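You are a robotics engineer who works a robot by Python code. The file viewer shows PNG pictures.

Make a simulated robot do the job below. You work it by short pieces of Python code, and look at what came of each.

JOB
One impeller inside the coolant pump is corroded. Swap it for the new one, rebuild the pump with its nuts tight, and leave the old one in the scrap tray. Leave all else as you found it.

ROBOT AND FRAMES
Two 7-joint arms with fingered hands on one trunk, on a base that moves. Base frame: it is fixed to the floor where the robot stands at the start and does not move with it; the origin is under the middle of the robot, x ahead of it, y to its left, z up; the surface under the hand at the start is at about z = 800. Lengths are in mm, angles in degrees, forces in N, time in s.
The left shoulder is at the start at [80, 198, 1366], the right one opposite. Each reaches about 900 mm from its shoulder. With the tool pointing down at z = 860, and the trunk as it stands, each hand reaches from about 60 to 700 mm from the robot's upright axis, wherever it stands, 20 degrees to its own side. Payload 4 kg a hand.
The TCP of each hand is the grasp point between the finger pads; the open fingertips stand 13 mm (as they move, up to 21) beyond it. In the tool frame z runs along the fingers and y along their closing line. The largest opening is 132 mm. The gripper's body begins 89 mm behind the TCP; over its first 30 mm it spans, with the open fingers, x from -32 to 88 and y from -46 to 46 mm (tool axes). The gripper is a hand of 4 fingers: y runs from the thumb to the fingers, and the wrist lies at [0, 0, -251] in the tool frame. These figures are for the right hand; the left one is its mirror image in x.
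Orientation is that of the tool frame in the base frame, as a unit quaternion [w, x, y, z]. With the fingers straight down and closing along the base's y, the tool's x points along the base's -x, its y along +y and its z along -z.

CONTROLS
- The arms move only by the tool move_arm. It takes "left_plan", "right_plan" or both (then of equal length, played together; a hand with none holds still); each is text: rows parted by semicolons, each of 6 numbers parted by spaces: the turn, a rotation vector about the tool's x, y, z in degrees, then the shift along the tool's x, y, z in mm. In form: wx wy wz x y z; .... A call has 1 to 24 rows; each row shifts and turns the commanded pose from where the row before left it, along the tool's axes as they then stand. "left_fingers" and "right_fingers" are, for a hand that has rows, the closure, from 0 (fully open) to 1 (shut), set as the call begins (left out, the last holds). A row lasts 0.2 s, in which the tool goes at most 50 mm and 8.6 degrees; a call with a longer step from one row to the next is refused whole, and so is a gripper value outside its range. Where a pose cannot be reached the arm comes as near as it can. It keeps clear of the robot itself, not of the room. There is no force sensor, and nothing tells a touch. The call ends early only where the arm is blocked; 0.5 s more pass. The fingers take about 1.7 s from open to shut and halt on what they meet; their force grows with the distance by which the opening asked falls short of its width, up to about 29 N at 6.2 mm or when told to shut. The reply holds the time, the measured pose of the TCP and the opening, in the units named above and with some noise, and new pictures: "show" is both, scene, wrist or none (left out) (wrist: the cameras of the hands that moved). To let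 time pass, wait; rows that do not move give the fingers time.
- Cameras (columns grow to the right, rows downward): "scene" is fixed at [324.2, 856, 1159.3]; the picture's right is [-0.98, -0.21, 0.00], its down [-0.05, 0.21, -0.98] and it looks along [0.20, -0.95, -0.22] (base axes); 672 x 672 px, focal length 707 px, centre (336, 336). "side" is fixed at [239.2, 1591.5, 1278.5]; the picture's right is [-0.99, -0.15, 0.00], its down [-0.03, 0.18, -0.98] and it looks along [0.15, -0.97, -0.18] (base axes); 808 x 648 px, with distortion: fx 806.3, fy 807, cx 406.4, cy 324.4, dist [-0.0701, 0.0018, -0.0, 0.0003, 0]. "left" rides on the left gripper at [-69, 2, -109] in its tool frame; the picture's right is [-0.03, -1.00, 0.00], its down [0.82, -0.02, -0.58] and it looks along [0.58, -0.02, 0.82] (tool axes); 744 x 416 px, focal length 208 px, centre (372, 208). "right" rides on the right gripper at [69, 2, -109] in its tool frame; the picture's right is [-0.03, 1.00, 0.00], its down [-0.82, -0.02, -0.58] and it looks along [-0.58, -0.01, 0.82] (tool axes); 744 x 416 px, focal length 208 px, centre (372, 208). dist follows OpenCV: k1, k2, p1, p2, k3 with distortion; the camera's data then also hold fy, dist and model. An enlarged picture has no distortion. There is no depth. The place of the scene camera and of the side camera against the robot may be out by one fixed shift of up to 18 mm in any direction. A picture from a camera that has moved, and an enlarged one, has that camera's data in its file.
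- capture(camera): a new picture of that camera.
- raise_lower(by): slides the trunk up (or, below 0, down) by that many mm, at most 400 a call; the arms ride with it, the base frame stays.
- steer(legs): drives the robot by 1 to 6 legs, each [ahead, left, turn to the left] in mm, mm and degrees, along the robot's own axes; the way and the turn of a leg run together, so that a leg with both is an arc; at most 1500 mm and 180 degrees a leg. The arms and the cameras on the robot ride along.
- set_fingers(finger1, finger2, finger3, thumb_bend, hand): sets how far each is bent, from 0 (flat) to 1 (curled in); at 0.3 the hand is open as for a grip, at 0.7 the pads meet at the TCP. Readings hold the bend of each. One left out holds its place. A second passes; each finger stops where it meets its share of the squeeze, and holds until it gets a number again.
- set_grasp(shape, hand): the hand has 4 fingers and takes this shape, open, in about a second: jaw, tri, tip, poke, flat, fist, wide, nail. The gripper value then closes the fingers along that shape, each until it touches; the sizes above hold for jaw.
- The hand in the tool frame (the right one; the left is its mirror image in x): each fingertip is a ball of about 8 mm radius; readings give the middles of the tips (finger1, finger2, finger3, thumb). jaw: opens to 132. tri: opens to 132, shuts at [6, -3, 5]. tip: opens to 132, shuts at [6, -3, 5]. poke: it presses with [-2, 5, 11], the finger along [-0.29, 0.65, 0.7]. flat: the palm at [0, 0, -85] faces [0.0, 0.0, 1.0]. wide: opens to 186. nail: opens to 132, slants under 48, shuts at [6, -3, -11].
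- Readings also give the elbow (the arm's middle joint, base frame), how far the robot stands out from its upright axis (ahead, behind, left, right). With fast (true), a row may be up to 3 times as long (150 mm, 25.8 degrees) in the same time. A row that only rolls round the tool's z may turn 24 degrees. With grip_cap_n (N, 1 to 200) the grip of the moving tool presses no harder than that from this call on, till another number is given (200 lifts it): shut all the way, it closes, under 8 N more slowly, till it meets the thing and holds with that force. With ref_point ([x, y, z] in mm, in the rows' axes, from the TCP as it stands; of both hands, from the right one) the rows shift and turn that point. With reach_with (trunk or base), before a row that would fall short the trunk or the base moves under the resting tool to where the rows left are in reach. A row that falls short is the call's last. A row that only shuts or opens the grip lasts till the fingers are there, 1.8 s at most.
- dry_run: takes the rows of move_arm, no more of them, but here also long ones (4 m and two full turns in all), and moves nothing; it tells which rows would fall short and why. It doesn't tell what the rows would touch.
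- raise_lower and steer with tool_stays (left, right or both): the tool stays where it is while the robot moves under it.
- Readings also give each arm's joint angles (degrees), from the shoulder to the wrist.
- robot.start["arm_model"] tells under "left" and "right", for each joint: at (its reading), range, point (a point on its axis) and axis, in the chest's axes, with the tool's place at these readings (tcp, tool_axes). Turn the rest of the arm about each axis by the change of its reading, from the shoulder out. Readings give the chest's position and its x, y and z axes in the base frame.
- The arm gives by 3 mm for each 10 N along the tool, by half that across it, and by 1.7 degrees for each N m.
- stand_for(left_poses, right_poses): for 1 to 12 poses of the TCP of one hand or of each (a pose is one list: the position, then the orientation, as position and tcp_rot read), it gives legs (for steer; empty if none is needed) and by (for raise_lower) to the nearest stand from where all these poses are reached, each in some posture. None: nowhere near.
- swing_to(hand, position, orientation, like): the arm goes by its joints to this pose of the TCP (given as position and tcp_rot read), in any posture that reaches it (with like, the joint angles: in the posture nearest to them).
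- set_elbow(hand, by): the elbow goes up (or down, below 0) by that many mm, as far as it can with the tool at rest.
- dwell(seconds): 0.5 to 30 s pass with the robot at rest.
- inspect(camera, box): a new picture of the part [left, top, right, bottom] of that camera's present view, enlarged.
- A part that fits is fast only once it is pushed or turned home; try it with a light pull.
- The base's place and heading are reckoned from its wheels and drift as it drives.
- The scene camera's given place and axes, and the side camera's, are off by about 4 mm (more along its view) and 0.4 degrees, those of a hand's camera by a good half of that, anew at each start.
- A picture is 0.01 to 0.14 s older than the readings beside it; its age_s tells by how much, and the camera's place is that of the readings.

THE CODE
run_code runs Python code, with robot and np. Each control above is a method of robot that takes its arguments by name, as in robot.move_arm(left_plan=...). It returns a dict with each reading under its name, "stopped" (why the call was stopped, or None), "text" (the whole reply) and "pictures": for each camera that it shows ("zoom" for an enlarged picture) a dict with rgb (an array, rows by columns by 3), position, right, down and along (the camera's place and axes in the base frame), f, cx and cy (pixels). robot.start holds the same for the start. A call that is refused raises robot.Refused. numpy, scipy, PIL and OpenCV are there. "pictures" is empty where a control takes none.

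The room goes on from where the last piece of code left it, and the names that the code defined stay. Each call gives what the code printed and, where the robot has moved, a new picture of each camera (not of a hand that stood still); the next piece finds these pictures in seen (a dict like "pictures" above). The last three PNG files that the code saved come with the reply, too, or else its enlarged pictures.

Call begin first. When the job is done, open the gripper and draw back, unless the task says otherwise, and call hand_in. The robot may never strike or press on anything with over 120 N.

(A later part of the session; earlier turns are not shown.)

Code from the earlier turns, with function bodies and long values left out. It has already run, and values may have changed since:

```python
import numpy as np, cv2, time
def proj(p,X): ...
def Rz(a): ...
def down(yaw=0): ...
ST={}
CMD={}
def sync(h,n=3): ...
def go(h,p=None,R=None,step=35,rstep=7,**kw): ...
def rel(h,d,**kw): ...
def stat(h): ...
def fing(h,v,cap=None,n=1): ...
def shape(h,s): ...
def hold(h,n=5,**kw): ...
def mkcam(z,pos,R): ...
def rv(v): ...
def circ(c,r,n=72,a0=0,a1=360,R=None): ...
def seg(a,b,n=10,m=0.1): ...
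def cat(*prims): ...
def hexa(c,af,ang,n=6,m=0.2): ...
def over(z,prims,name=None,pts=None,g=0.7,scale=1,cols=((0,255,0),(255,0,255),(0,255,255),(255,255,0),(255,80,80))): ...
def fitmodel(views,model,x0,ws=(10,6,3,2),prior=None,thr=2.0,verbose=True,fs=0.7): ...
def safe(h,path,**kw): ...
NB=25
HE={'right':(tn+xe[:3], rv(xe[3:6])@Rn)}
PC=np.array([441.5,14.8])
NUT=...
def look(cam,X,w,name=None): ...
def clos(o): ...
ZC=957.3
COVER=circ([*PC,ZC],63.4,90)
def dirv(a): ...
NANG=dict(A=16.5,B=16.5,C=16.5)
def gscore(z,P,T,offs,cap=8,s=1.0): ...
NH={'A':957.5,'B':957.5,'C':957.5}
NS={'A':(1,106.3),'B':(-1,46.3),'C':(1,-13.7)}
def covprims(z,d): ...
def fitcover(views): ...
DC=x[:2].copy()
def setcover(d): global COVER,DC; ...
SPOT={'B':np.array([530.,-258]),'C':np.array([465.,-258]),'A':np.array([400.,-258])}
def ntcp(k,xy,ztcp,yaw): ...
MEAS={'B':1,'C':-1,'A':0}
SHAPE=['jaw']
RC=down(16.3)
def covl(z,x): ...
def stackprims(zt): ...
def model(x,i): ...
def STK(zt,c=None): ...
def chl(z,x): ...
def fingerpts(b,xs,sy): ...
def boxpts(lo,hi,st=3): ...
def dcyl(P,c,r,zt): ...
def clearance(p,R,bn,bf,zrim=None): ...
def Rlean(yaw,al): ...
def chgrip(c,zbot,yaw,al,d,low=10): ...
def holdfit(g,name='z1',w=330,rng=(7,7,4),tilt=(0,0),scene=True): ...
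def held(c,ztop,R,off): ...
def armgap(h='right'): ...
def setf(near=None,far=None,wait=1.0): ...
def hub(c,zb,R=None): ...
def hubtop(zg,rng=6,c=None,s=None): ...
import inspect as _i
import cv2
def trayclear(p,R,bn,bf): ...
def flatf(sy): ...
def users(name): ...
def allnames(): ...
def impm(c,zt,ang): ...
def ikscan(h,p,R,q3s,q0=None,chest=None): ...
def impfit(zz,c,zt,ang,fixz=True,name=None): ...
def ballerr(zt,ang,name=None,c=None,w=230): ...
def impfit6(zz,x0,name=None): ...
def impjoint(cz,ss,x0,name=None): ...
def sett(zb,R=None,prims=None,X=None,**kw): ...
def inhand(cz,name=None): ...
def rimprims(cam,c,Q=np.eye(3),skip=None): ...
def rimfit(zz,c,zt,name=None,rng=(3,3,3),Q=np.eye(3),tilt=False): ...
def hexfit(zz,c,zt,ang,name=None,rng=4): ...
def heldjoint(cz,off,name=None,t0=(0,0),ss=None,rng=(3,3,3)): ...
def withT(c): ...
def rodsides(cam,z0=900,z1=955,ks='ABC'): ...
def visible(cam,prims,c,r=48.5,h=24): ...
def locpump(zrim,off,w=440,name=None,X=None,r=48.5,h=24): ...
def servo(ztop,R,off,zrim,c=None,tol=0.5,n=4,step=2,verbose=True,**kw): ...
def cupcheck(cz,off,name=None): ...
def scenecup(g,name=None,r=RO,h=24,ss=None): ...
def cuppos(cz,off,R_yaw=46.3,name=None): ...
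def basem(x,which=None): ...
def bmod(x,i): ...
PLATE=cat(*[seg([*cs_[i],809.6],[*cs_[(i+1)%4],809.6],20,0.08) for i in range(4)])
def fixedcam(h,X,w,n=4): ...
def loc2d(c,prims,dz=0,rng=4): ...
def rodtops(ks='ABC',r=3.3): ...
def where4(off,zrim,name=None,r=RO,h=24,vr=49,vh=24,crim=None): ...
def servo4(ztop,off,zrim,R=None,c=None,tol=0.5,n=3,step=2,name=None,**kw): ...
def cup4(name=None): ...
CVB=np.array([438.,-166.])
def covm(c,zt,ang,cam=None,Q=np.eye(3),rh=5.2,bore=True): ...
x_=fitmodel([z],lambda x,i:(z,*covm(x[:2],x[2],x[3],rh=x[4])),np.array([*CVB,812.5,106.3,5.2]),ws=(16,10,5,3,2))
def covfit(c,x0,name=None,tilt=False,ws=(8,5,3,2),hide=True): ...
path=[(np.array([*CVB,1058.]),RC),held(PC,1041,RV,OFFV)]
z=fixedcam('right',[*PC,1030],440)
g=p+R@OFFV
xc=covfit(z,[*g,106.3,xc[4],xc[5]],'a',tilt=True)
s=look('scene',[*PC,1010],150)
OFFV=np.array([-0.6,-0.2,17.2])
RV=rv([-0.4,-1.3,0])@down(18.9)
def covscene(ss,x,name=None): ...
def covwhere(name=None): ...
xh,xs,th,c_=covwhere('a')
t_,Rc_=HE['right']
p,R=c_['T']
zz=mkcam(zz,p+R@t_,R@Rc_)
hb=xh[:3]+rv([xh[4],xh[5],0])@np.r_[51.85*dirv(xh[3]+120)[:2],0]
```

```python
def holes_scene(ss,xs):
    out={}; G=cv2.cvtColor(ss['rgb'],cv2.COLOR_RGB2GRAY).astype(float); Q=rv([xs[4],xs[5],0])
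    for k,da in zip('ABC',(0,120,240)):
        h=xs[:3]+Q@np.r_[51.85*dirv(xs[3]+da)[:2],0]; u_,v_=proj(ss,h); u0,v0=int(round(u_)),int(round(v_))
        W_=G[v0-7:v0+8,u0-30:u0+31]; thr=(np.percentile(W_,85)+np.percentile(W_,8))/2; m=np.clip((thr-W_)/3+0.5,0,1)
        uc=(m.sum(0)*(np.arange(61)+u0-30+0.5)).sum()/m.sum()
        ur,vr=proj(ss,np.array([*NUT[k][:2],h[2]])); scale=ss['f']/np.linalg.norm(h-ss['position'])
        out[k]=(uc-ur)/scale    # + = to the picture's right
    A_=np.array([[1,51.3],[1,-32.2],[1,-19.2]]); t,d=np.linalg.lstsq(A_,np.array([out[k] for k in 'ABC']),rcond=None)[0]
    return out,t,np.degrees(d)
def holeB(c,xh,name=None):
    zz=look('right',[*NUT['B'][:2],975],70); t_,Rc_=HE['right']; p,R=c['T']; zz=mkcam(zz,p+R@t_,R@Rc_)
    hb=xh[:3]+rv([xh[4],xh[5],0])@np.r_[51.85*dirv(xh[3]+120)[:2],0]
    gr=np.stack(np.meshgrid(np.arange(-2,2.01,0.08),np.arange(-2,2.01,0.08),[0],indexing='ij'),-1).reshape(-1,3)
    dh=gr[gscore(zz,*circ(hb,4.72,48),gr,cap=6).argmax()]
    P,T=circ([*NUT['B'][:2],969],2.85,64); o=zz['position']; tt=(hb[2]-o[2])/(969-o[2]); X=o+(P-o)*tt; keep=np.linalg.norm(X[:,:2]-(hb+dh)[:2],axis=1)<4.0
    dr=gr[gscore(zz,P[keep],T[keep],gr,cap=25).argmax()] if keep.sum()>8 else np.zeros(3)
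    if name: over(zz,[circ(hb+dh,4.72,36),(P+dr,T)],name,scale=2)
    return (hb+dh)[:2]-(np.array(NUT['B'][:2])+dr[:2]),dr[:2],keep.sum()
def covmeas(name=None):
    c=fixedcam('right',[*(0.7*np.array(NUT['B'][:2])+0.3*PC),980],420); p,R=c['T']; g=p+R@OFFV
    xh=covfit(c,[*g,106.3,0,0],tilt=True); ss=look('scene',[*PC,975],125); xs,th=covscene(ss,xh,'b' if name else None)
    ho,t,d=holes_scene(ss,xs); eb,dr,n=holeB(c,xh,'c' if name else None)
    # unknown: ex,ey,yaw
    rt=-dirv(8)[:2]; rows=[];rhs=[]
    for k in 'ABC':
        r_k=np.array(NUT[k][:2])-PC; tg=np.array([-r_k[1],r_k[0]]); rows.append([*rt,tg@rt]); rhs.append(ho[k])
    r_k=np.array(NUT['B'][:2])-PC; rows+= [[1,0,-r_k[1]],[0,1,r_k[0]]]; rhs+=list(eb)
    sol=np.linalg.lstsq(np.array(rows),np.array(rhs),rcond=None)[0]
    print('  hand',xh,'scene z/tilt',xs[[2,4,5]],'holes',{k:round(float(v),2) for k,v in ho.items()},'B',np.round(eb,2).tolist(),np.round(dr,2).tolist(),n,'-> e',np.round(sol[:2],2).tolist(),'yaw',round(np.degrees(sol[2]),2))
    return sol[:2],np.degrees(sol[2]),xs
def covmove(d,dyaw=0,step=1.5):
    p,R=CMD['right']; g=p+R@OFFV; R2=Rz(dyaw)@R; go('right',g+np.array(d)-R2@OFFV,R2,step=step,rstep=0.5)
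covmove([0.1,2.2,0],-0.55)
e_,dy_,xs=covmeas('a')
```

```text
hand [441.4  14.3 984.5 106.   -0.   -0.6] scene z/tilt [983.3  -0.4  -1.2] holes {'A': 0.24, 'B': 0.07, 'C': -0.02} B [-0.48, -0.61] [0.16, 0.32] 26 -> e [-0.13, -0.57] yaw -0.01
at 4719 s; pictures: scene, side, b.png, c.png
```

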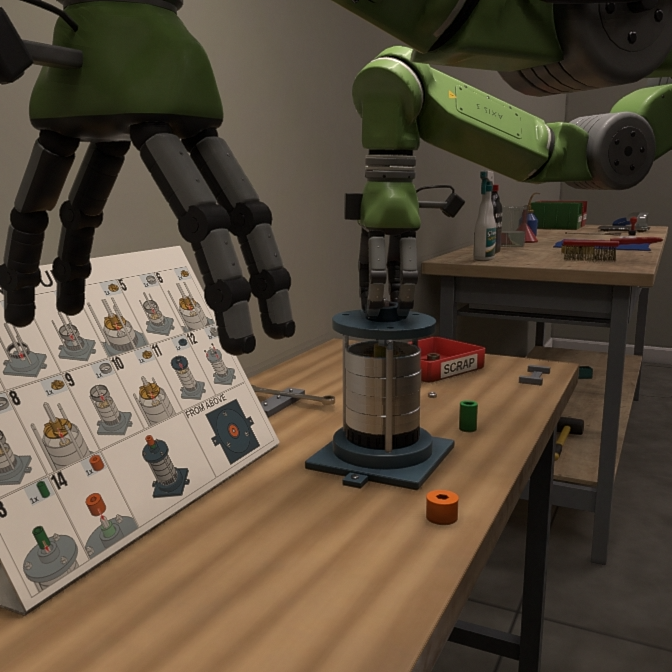

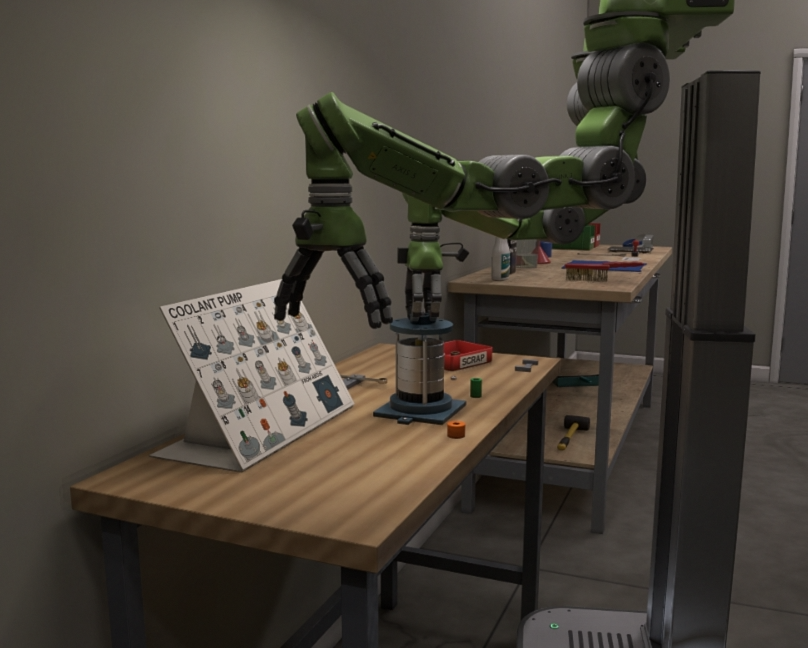

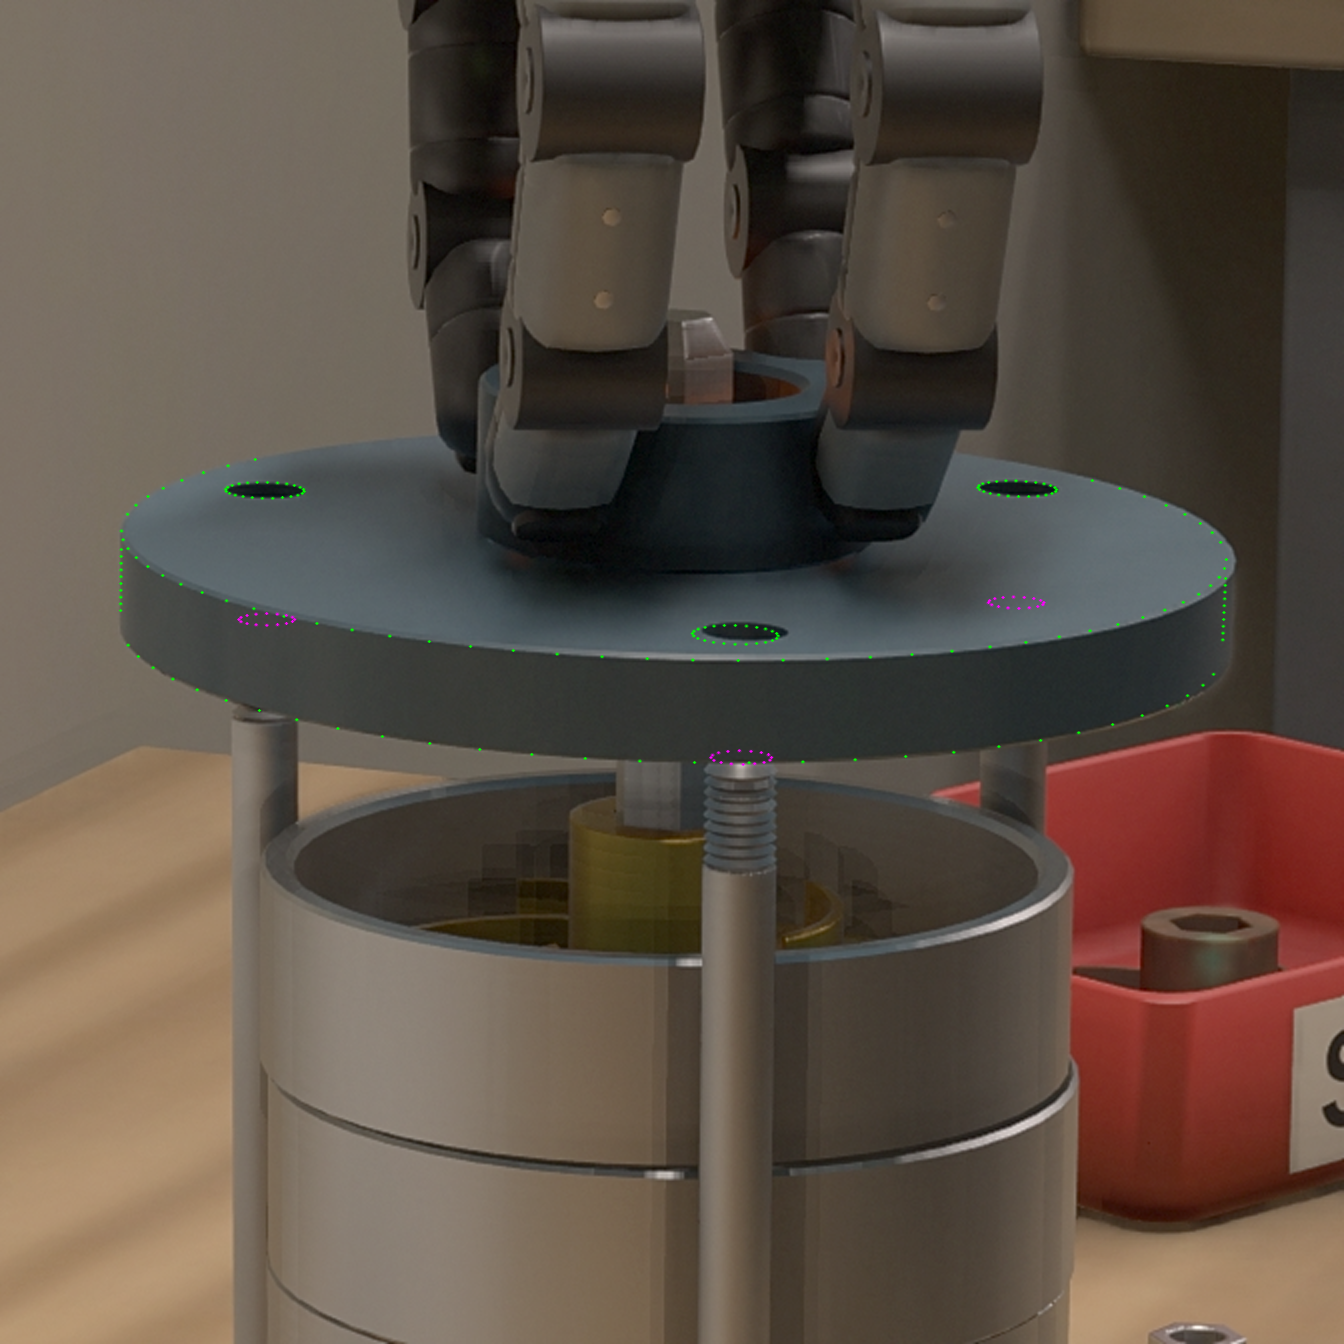

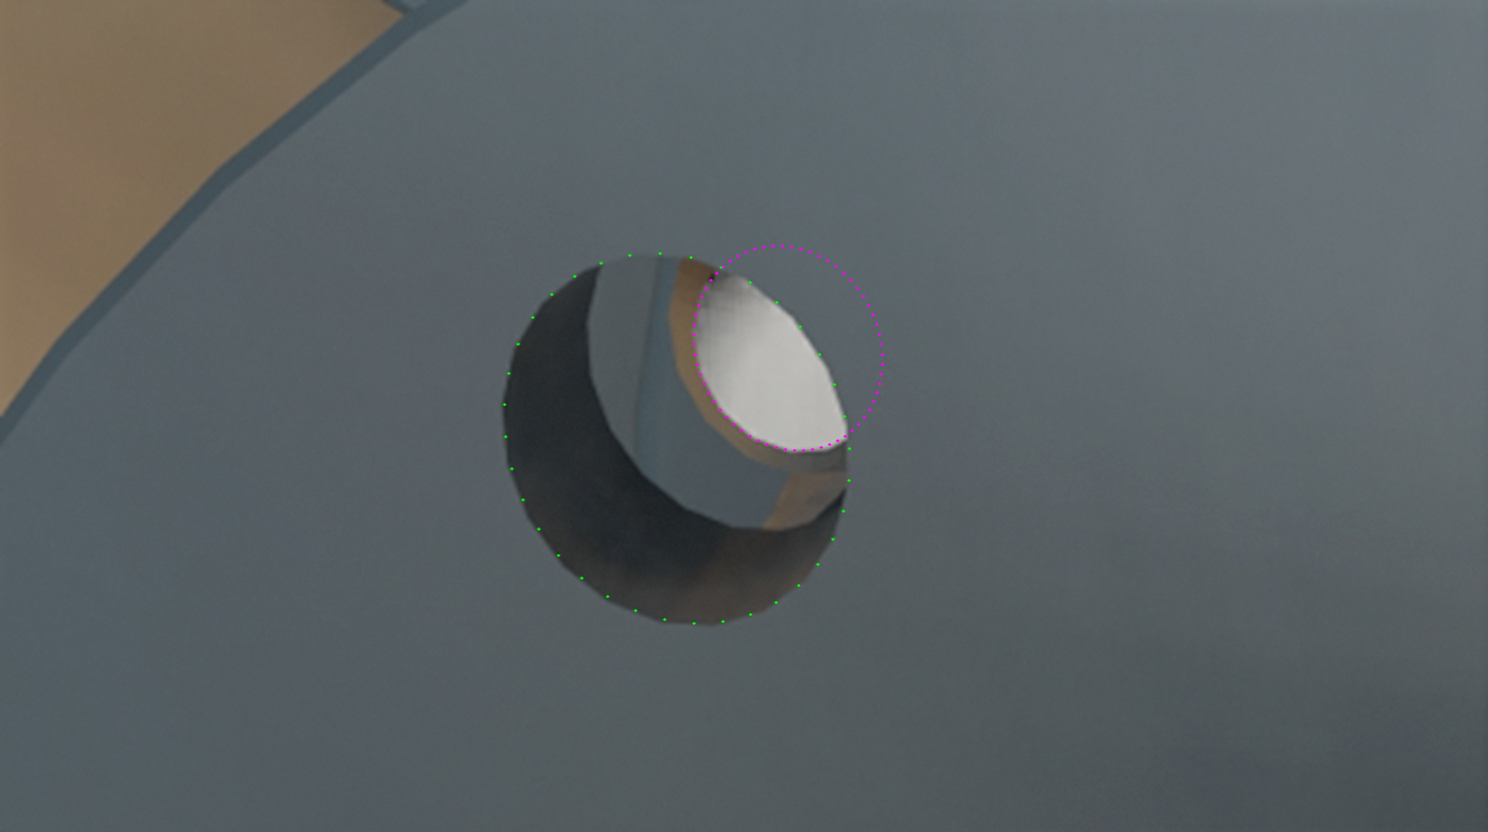

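```python
p,R=CMD['right']; g=p+R@OFFV; R2=rv([0.2,0.8,0])@R; go('right',g+[0.1,0.45,0]-R2@OFFV,R2,step=1,rstep=0.4)
for i in range(3):
    e_,dy_,xs=covmeas()
    if np.linalg.norm(e_)<0.55 and abs(dy_)<0.45: break
    covmove([*(-0.7*e_),0],-0.7*dy_)
z0=xs[2]
for k in range(1,4):
    covmove([0,0,-2.5],step=0.8); e_,dy_,xs=covmeas('a'); print(k,xs[2]-(z0-2.5*k),ST['right_fingertips'])
    if xs[2]-(z0-2.5*k)>2.0 or np.abs(xs[4:]).max()>2.5: print('STOP'); break
```

```text
hand [441.6  15.3 986.4 106.1   0.2   0.5] scene z/tilt [984.8  -0.2  -0.4] holes {'A': -0.12, 'B': -0.3, 'C': -0.45} B [-0.23, 0.39] [0.24, 0.16] 24 -> e [0.11, 0.44] yaw 0.01
  hand [441.1  15.4 982.9 106.1  -0.1   0.2] scene z/tilt [982.1  -0.3  -0.5] holes {'A': 0.83, 'B': 0.5, 'C': 0.3} B [-0.96, 0.71] [0.48, -0.08] 32 -> e [-0.77, 0.85] yaw 0.15
1 -0.1599876118021939 [[18.7, 19.1, 5.1], [-17.8, 20.3, 5.0], [-18.7, -20.4, 5.2], [17.6, -18.5, 4.5]]
  hand [441.4  15.1 979.5 106.2  -0.1   0.4] scene z/tilt [979.5  -0.3  -0.5] holes {'A': 0.59, 'B': 0.26, 'C': 0.1} B [-0.51, 0.32] [0.32, 0.0] 35 -> e [-0.45, 0.47] yaw 0.2
2 -0.3201611773991999 [[18.7, 19.1, 5.1], [-17.8, 20.3, 5.0], [-18.7, -20.4, 5.2], [17.6, -18.5, 4.5]]
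  hand [440.6  15.3 977.4 106.1  -0.    0.3] scene z/tilt [977.   -0.3  -0.5] holes {'A': 1.2, 'B': 0.99, 'C': 0.77} B [-1.16, 0.47] [0.08, 0.08] 64 -> e [-1.12, 0.58] yaw 0.15
3 -0.29791879904405505 [[18.7, 19.1, 5.1], [-17.8, 20.3, 5.0], [-18.7, -20.4, 5.2], [17.6, -18.5, 4.5]]
at 4732 s; pictures: scene, right, side, b.png, c.png
```

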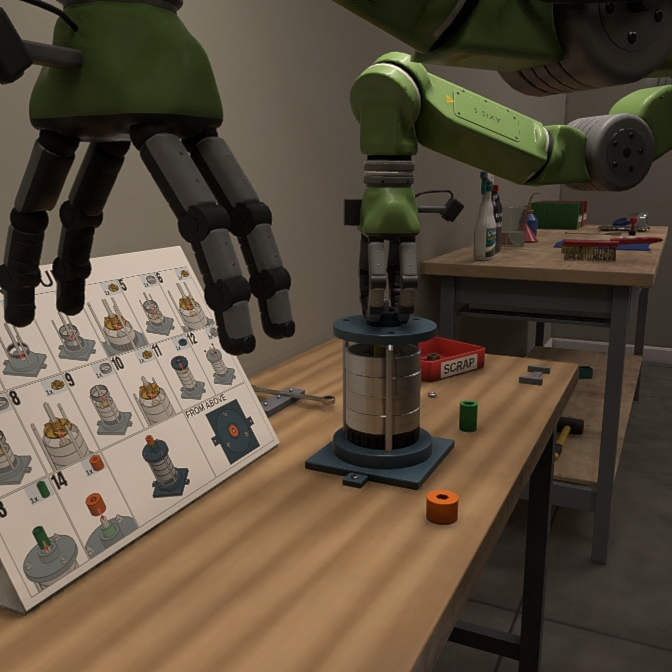

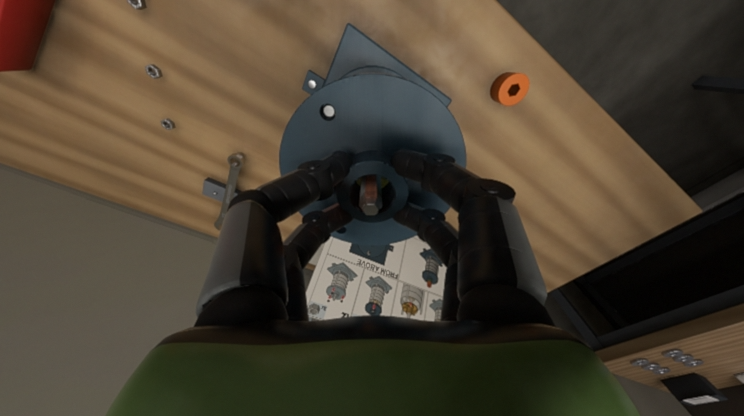

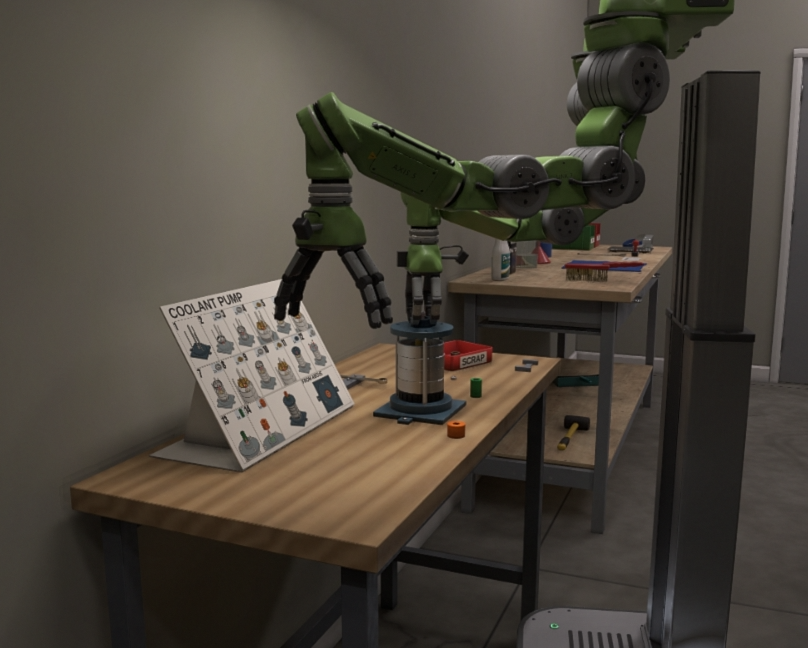

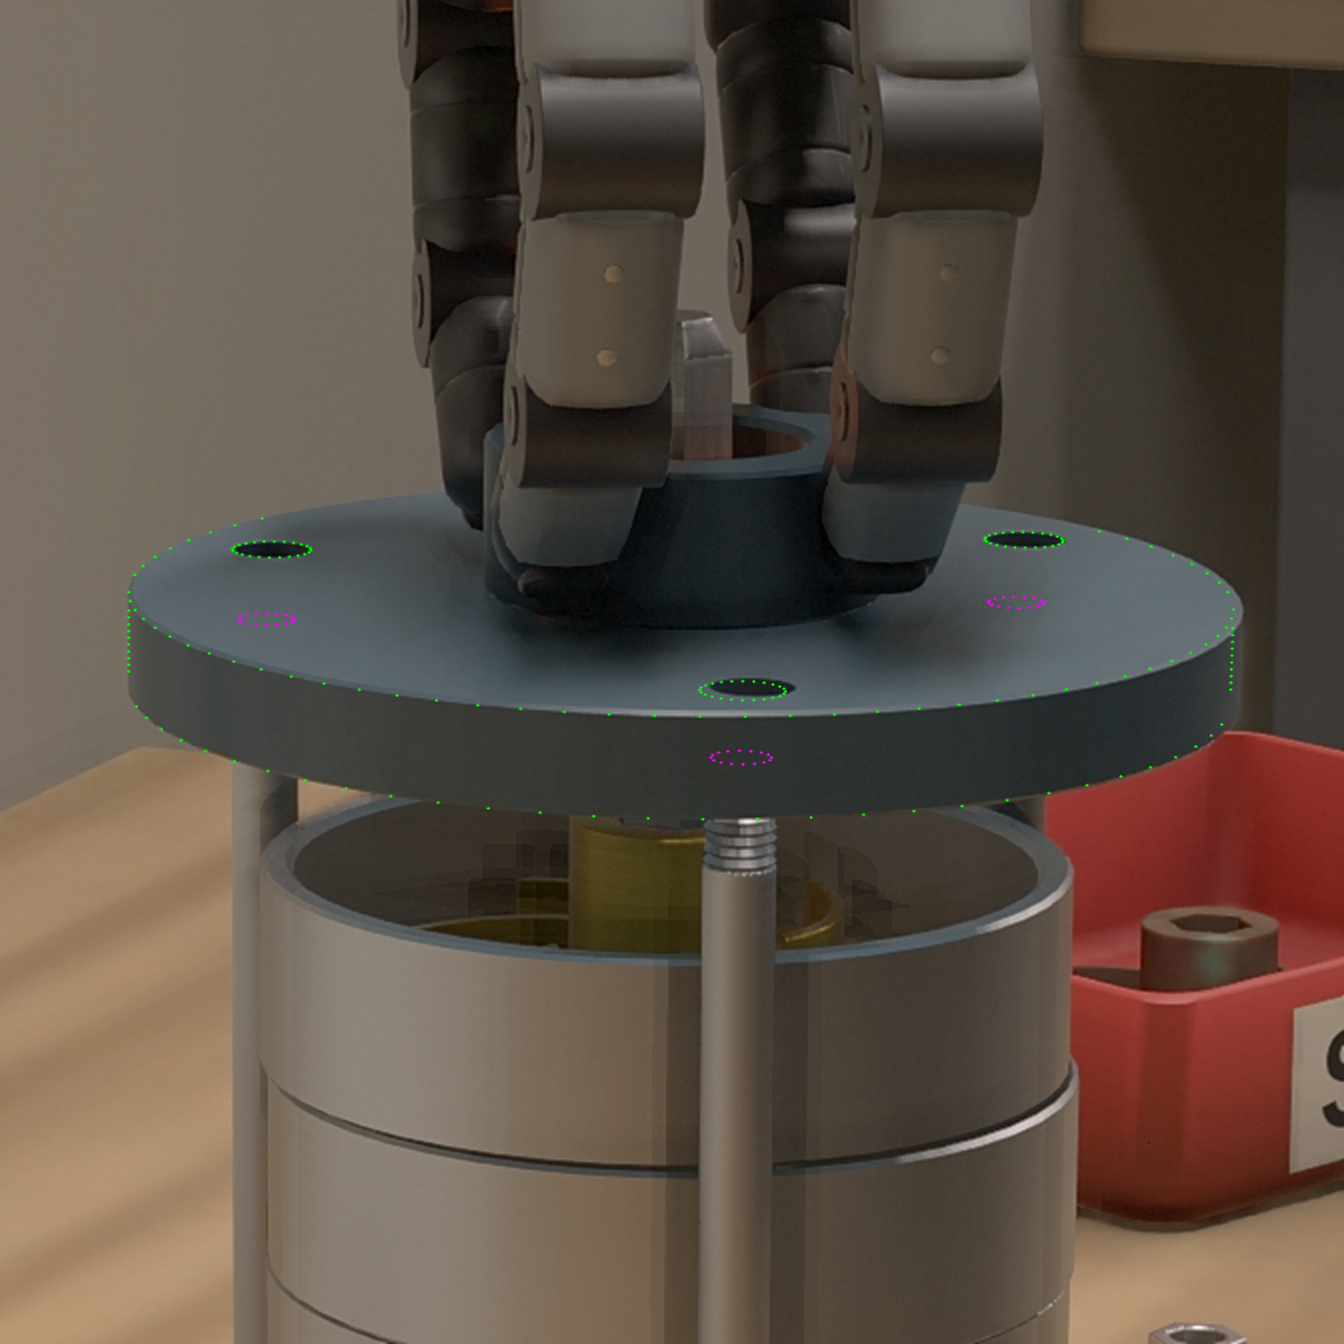

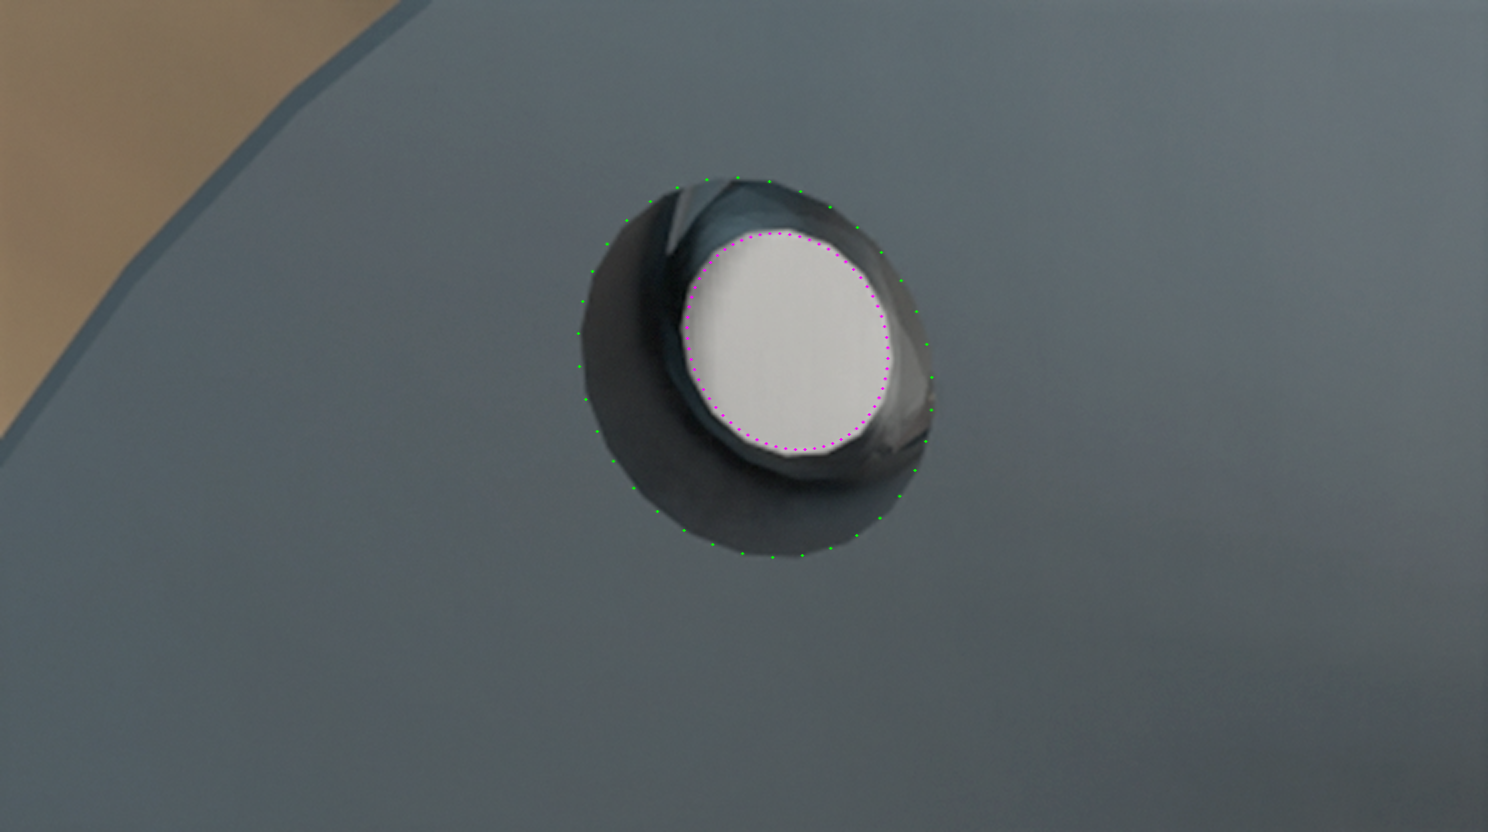

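```python
def covz(name=None):
    c=fixedcam('right',[*PC,965],420,n=2); p,R=c['T']; g=p+R@OFFV
    xh=covfit(c,[*g,106.3,0,0],tilt=True); ss=look('scene',[*PC,965],125); xs,th=covscene(ss,xh,name); print('  ',xh,xs[[2,4,5]],R.T@(xh[:3]-p)); return xh,xs
zc_=xs[2]; covmove([0.8,-0.4,-5],step=1); zc_-=5
for dz in (5,5,3):
    covmove([0,0,-dz],step=1); zc_-=dz; xh,xs=covz('b')
    if xs[2]-zc_>1.8: print('STOP'); break
print(zc_)
```

```text
[441.5  14.  968.6 106.   -0.7   0.8] [968.5  -0.8   0.1] [-0.7 -0.2 17.6]
   [442.3  14.3 964.2 105.9  -0.1   0.6] [963.6  -0.9   1.1] [-0.7 -0.2 17.7]
   [443.1  14.6 960.4 106.5  -0.2   0.4] [959.2  -0.8  -0.3] [-0.7 -0.1 17.8]
958.9815174263335
at 4741 s; pictures: scene, right, side, b.png
```

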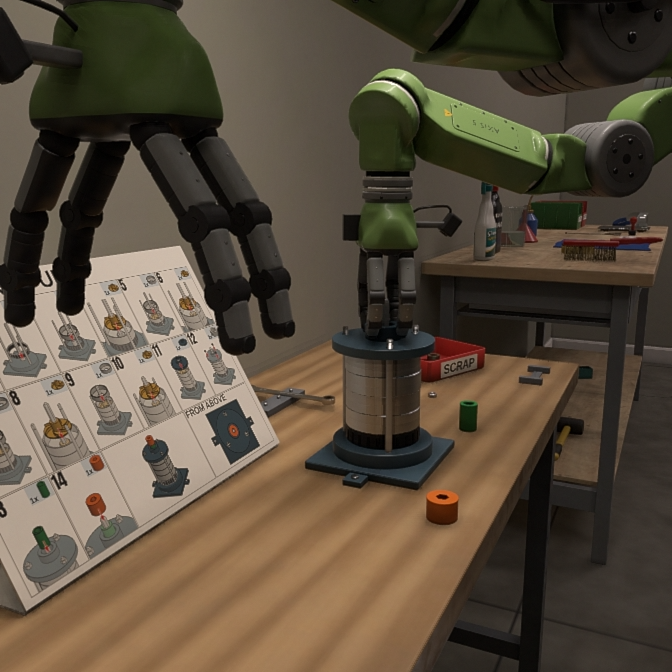

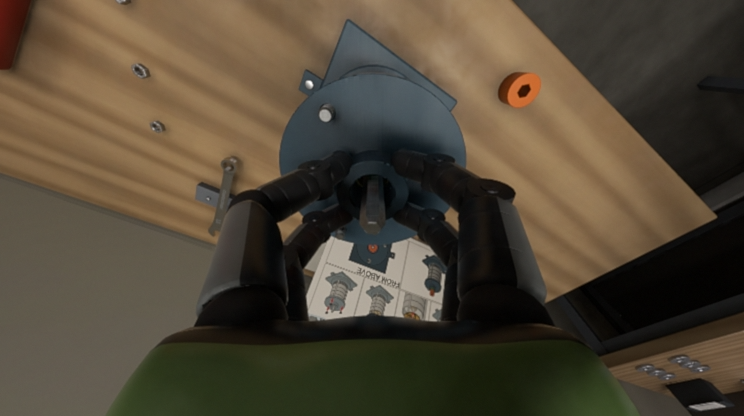

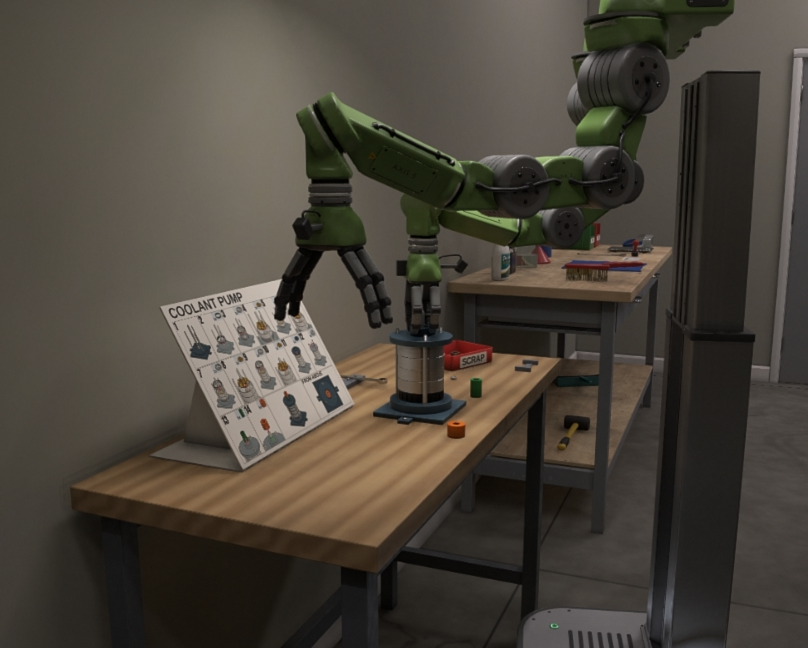

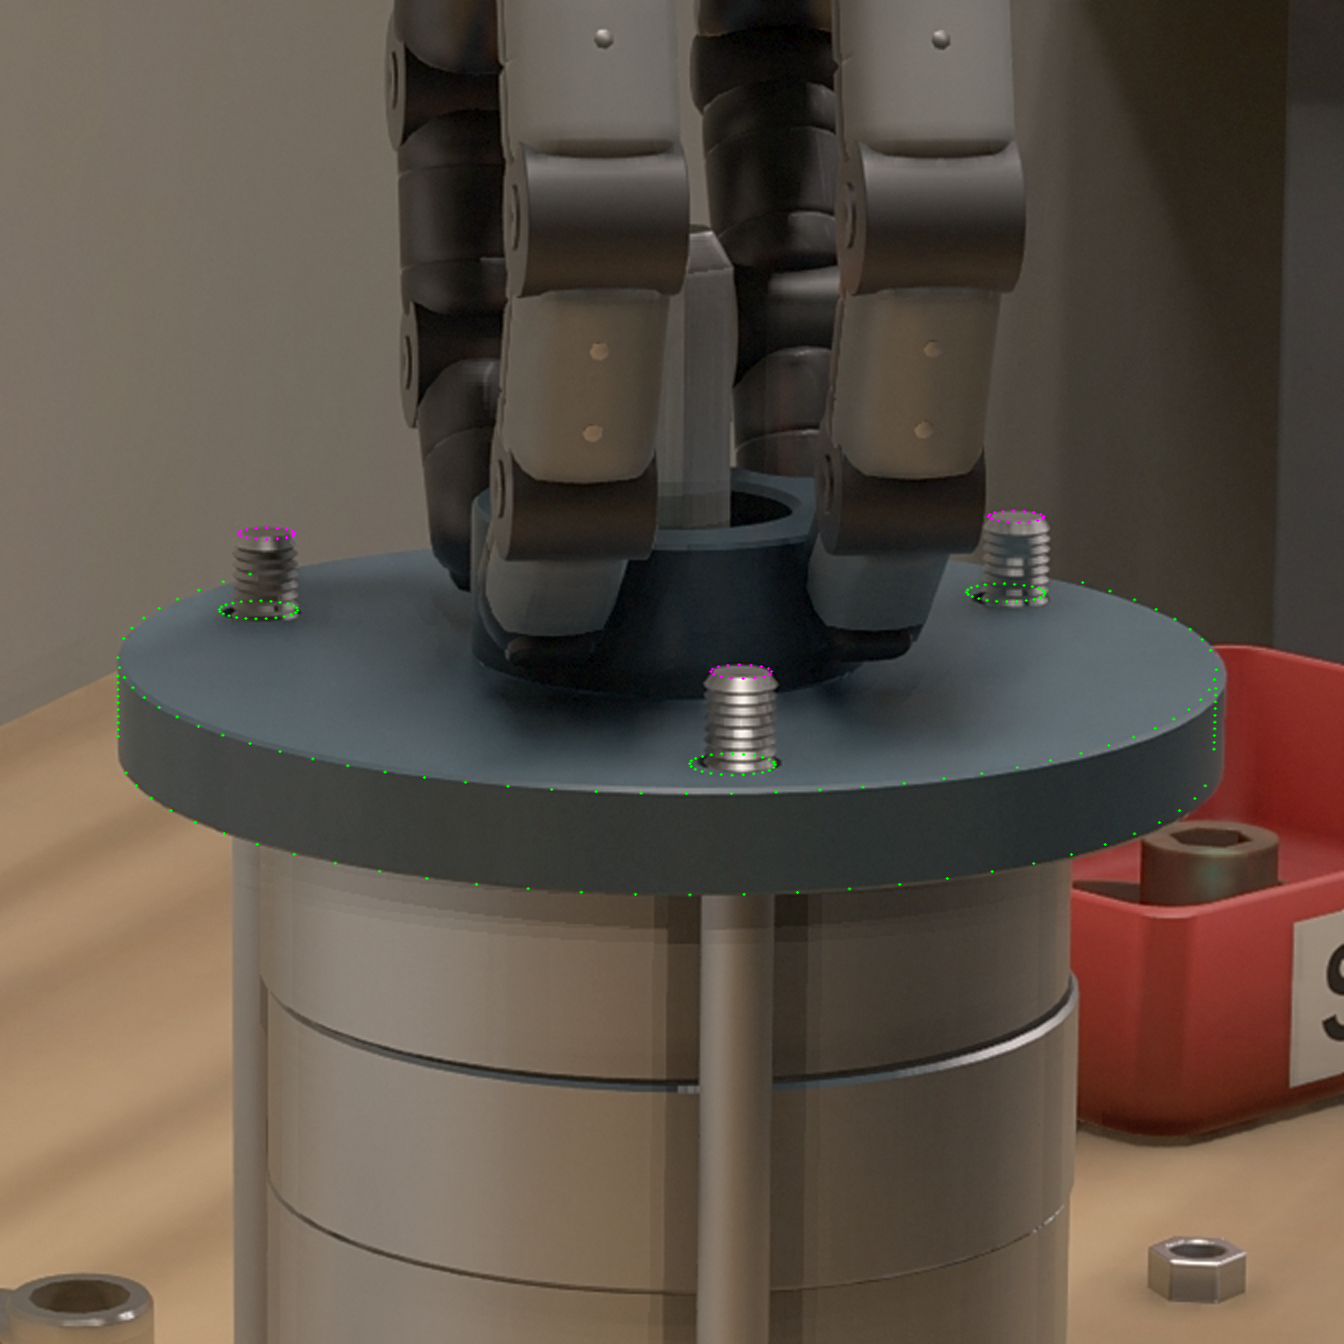

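```python
covmove([-0.6,0.2,-2.9],step=0.8); xh,xs=covz()
fing('right',clos(36),cap=7,n=3); fing('right',clos(50),cap=7,n=3); print(ST['right_fingertips'])
p0=CMD['right'][0].copy(); go('right',p0+[0,0,20],step=4); go('right',p0+[0,0,70],RC,step=8,rstep=1); fing('right',clos(90),cap=7,n=2); sync('right')
ss=look('scene',[*PC,965],125); xs,th=covscene(ss,np.array([*PC,956.8,106.3,0,0]),'b'); print(xs,th)
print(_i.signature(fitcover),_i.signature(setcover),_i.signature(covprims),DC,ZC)
z=look('right',[*PC,960],260); over(z,[COVER],'a',scale=2)
```

```text
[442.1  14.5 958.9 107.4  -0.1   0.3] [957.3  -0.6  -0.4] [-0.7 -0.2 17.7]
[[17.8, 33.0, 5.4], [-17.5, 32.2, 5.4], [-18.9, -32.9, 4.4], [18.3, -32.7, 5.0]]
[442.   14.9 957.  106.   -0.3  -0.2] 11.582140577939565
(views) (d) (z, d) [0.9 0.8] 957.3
at 4753 s; pictures: scene, right, side, b.png, a.png
```

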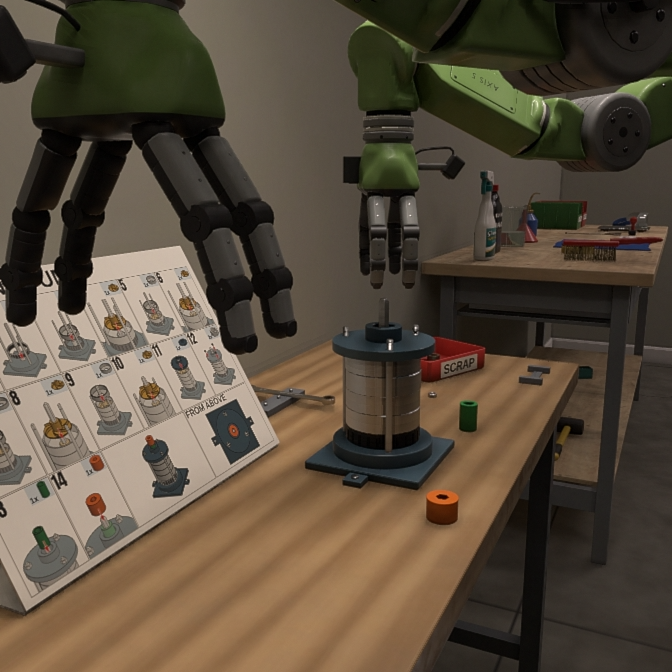

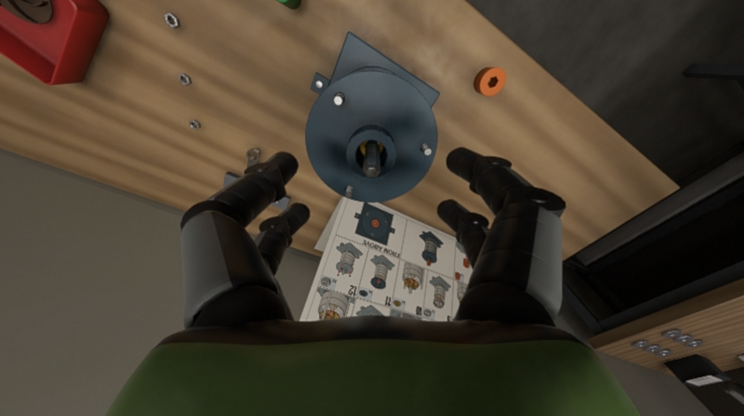

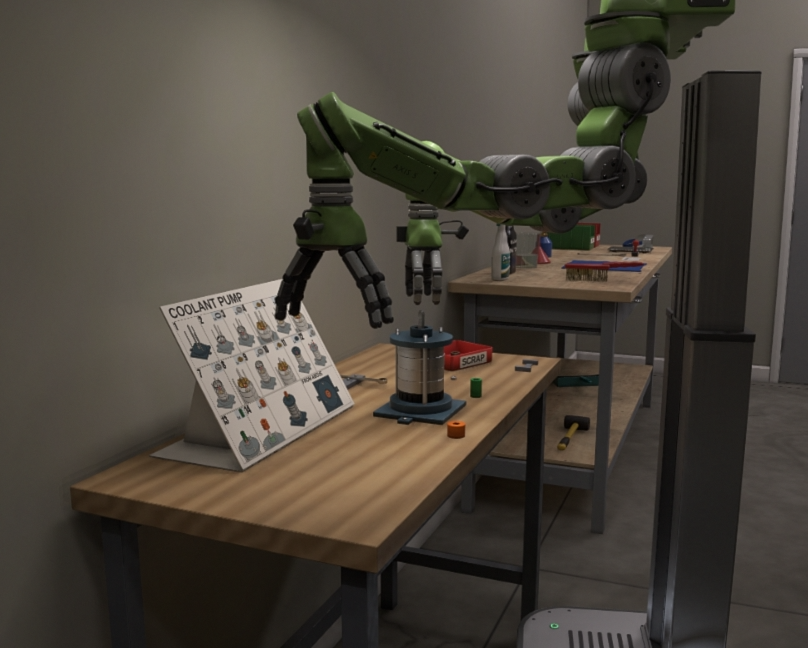

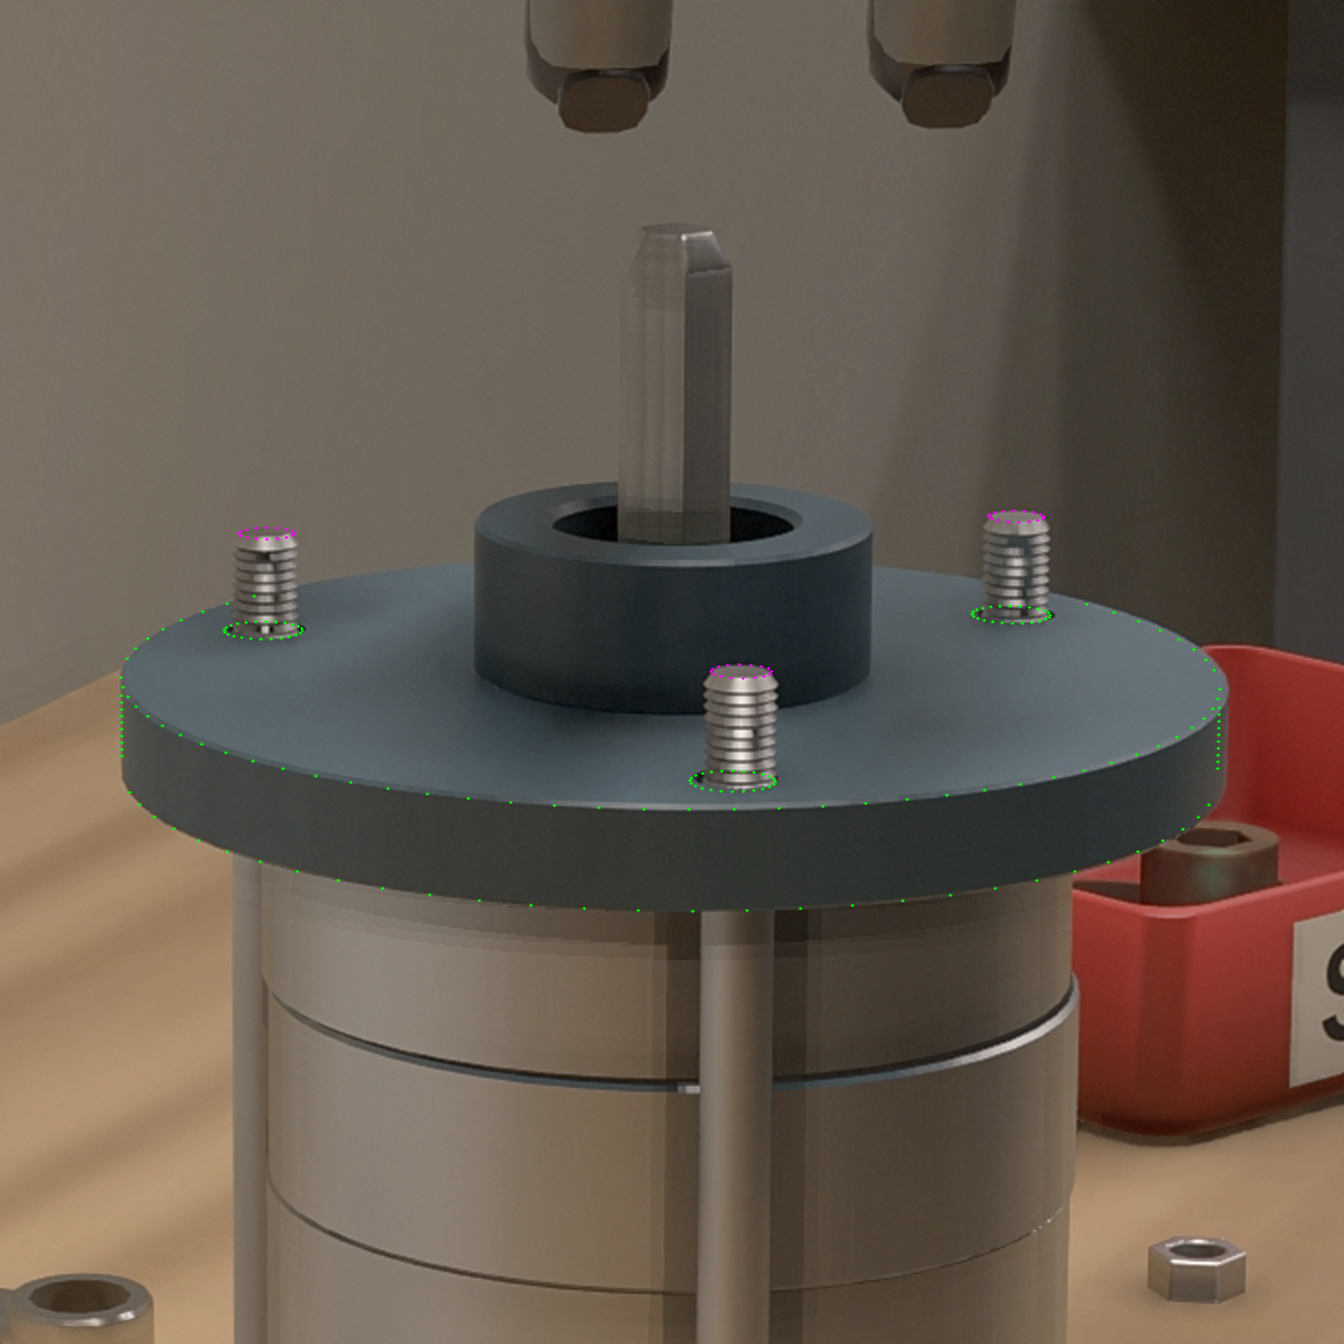

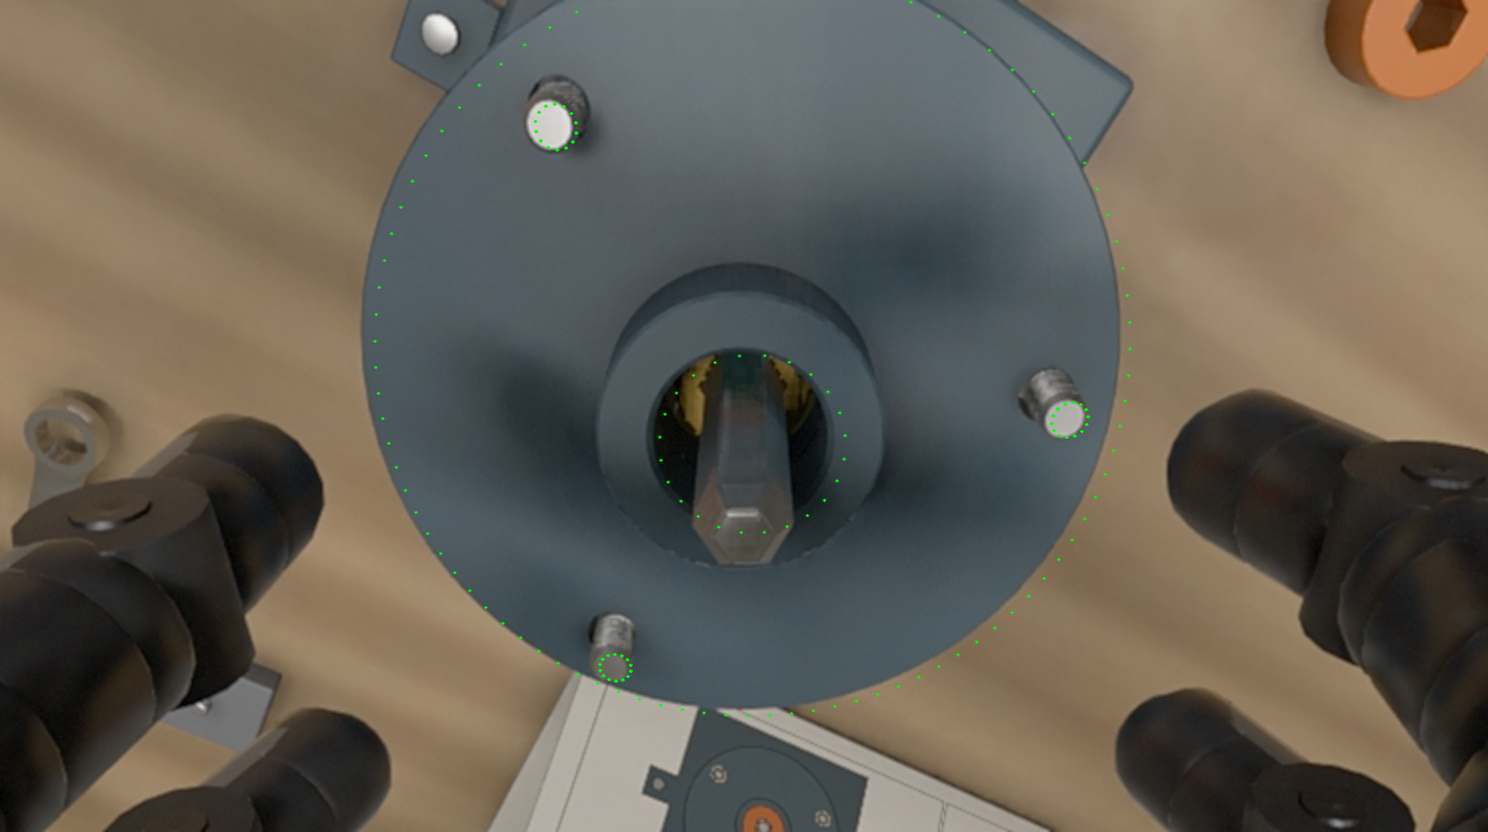

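```python
print(NS,NH,MEAS,SHAPE,SPOT,NANG,NB if np.size(NB)<20 else type(NB))
```

```text
{'A': (1, 106.3), 'B': (-1, 46.3), 'C': (1, -13.7)} {'A': np.float64(962.2), 'B': np.float64(977.1), 'C': np.float64(961.9)} {'B': 1, 'C': -1, 'A': -0.225} ['jaw'] {'B': array([ 530., -258.]), 'C': array([ 465., -258.]), 'A': array([ 400., -258.])} {'A': 16.5, 'B': 16.5, 'C': 16.5} 25
at 4753 s; pictures: none, as the robot has not moved
```

```python
zc2=fixedcam('right',[*PC,960],330); d_=fitcover([look('scene',[*PC,965],150),zc2]); print(d_); setcover(d_[:2])
NBEN={'B':np.array([528.7,-258.]),'C':np.array([465,-260.]),'A':np.array([398,-257.5])}
k='C'
path=[(np.array([450,-240,1040.]),down(5)),ntcp(k,NBEN[k],900,0)]
safe('right',path,step=20,rstep=4); shape('right','nail'); SHAPE[0]='nail'; fing('right',clos(24),cap=7,n=8); print(ST['right_fingertips'])
go('right',*ntcp(k,NBEN[k],830,0),step=10)
def nuttop(c,zt,a,Q=np.eye(3)):
    P,T=cat(hexa([0,0,0],12.9,a,5),circ([0,0,0],3.75,18)); return P@Q.T+np.array([*c,zt]),T@Q.T
def benchnut(c,zt=806.3,name=None,rng=4,w=130,angs=np.arange(0,60,3.),cam=None):
    cam=cam or fixedcam('right',[*c,zt],w,3)
    gr=np.stack(np.meshgrid(np.arange(-rng,rng+.01,0.25),np.arange(-rng,rng+.01,0.25),[0],indexing='ij'),-1).reshape(-1,3); best=(-1,)
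    for a in angs:
        sc_=gscore(cam,*nuttop(c,zt,a),gr,cap=5); i=sc_.argmax()
        if sc_[i]>best[0]: best=(sc_[i],a,gr[i])
    x=fitmodel([cam],lambda x,i:(cam,*nuttop(x[:2],zt,x[2])),np.array([*(c+best[2][:2]),best[1]]),ws=(3,2),verbose=False)
    if name: over(cam,[nuttop(x[:2],zt,x[2])],name,scale=2)
    return x,cam
x_,cam=benchnut(NBEN[k],805.3,'a'); print(x_,cam['T'][0]); stat('right')
```

```text
fit n 424 of 628 med 0.32 inl 0.9
[ 0.2 -0.3 -0.3  0.4  0.8]
[[17.8, 19.7, -10.9], [-18.2, 19.9, -11.1], [-17.8, -20.0, -11.1], [19.1, -20.3, -10.3]]
[ 465.9 -260.2   33. ] [ 484.7 -258.8  829.5]
right pos [ 484.8 -258.8  829.5] err [ 1.8  1.2 -0.5] [0.  0.1 0.3] open 23.1 q [8.7, -4.3, 34.9, 56.3, 146.9, 105.1, 47.7] chest 1427.5 t 4770.4
at 4770 s; pictures: scene, right, side, a.png
```

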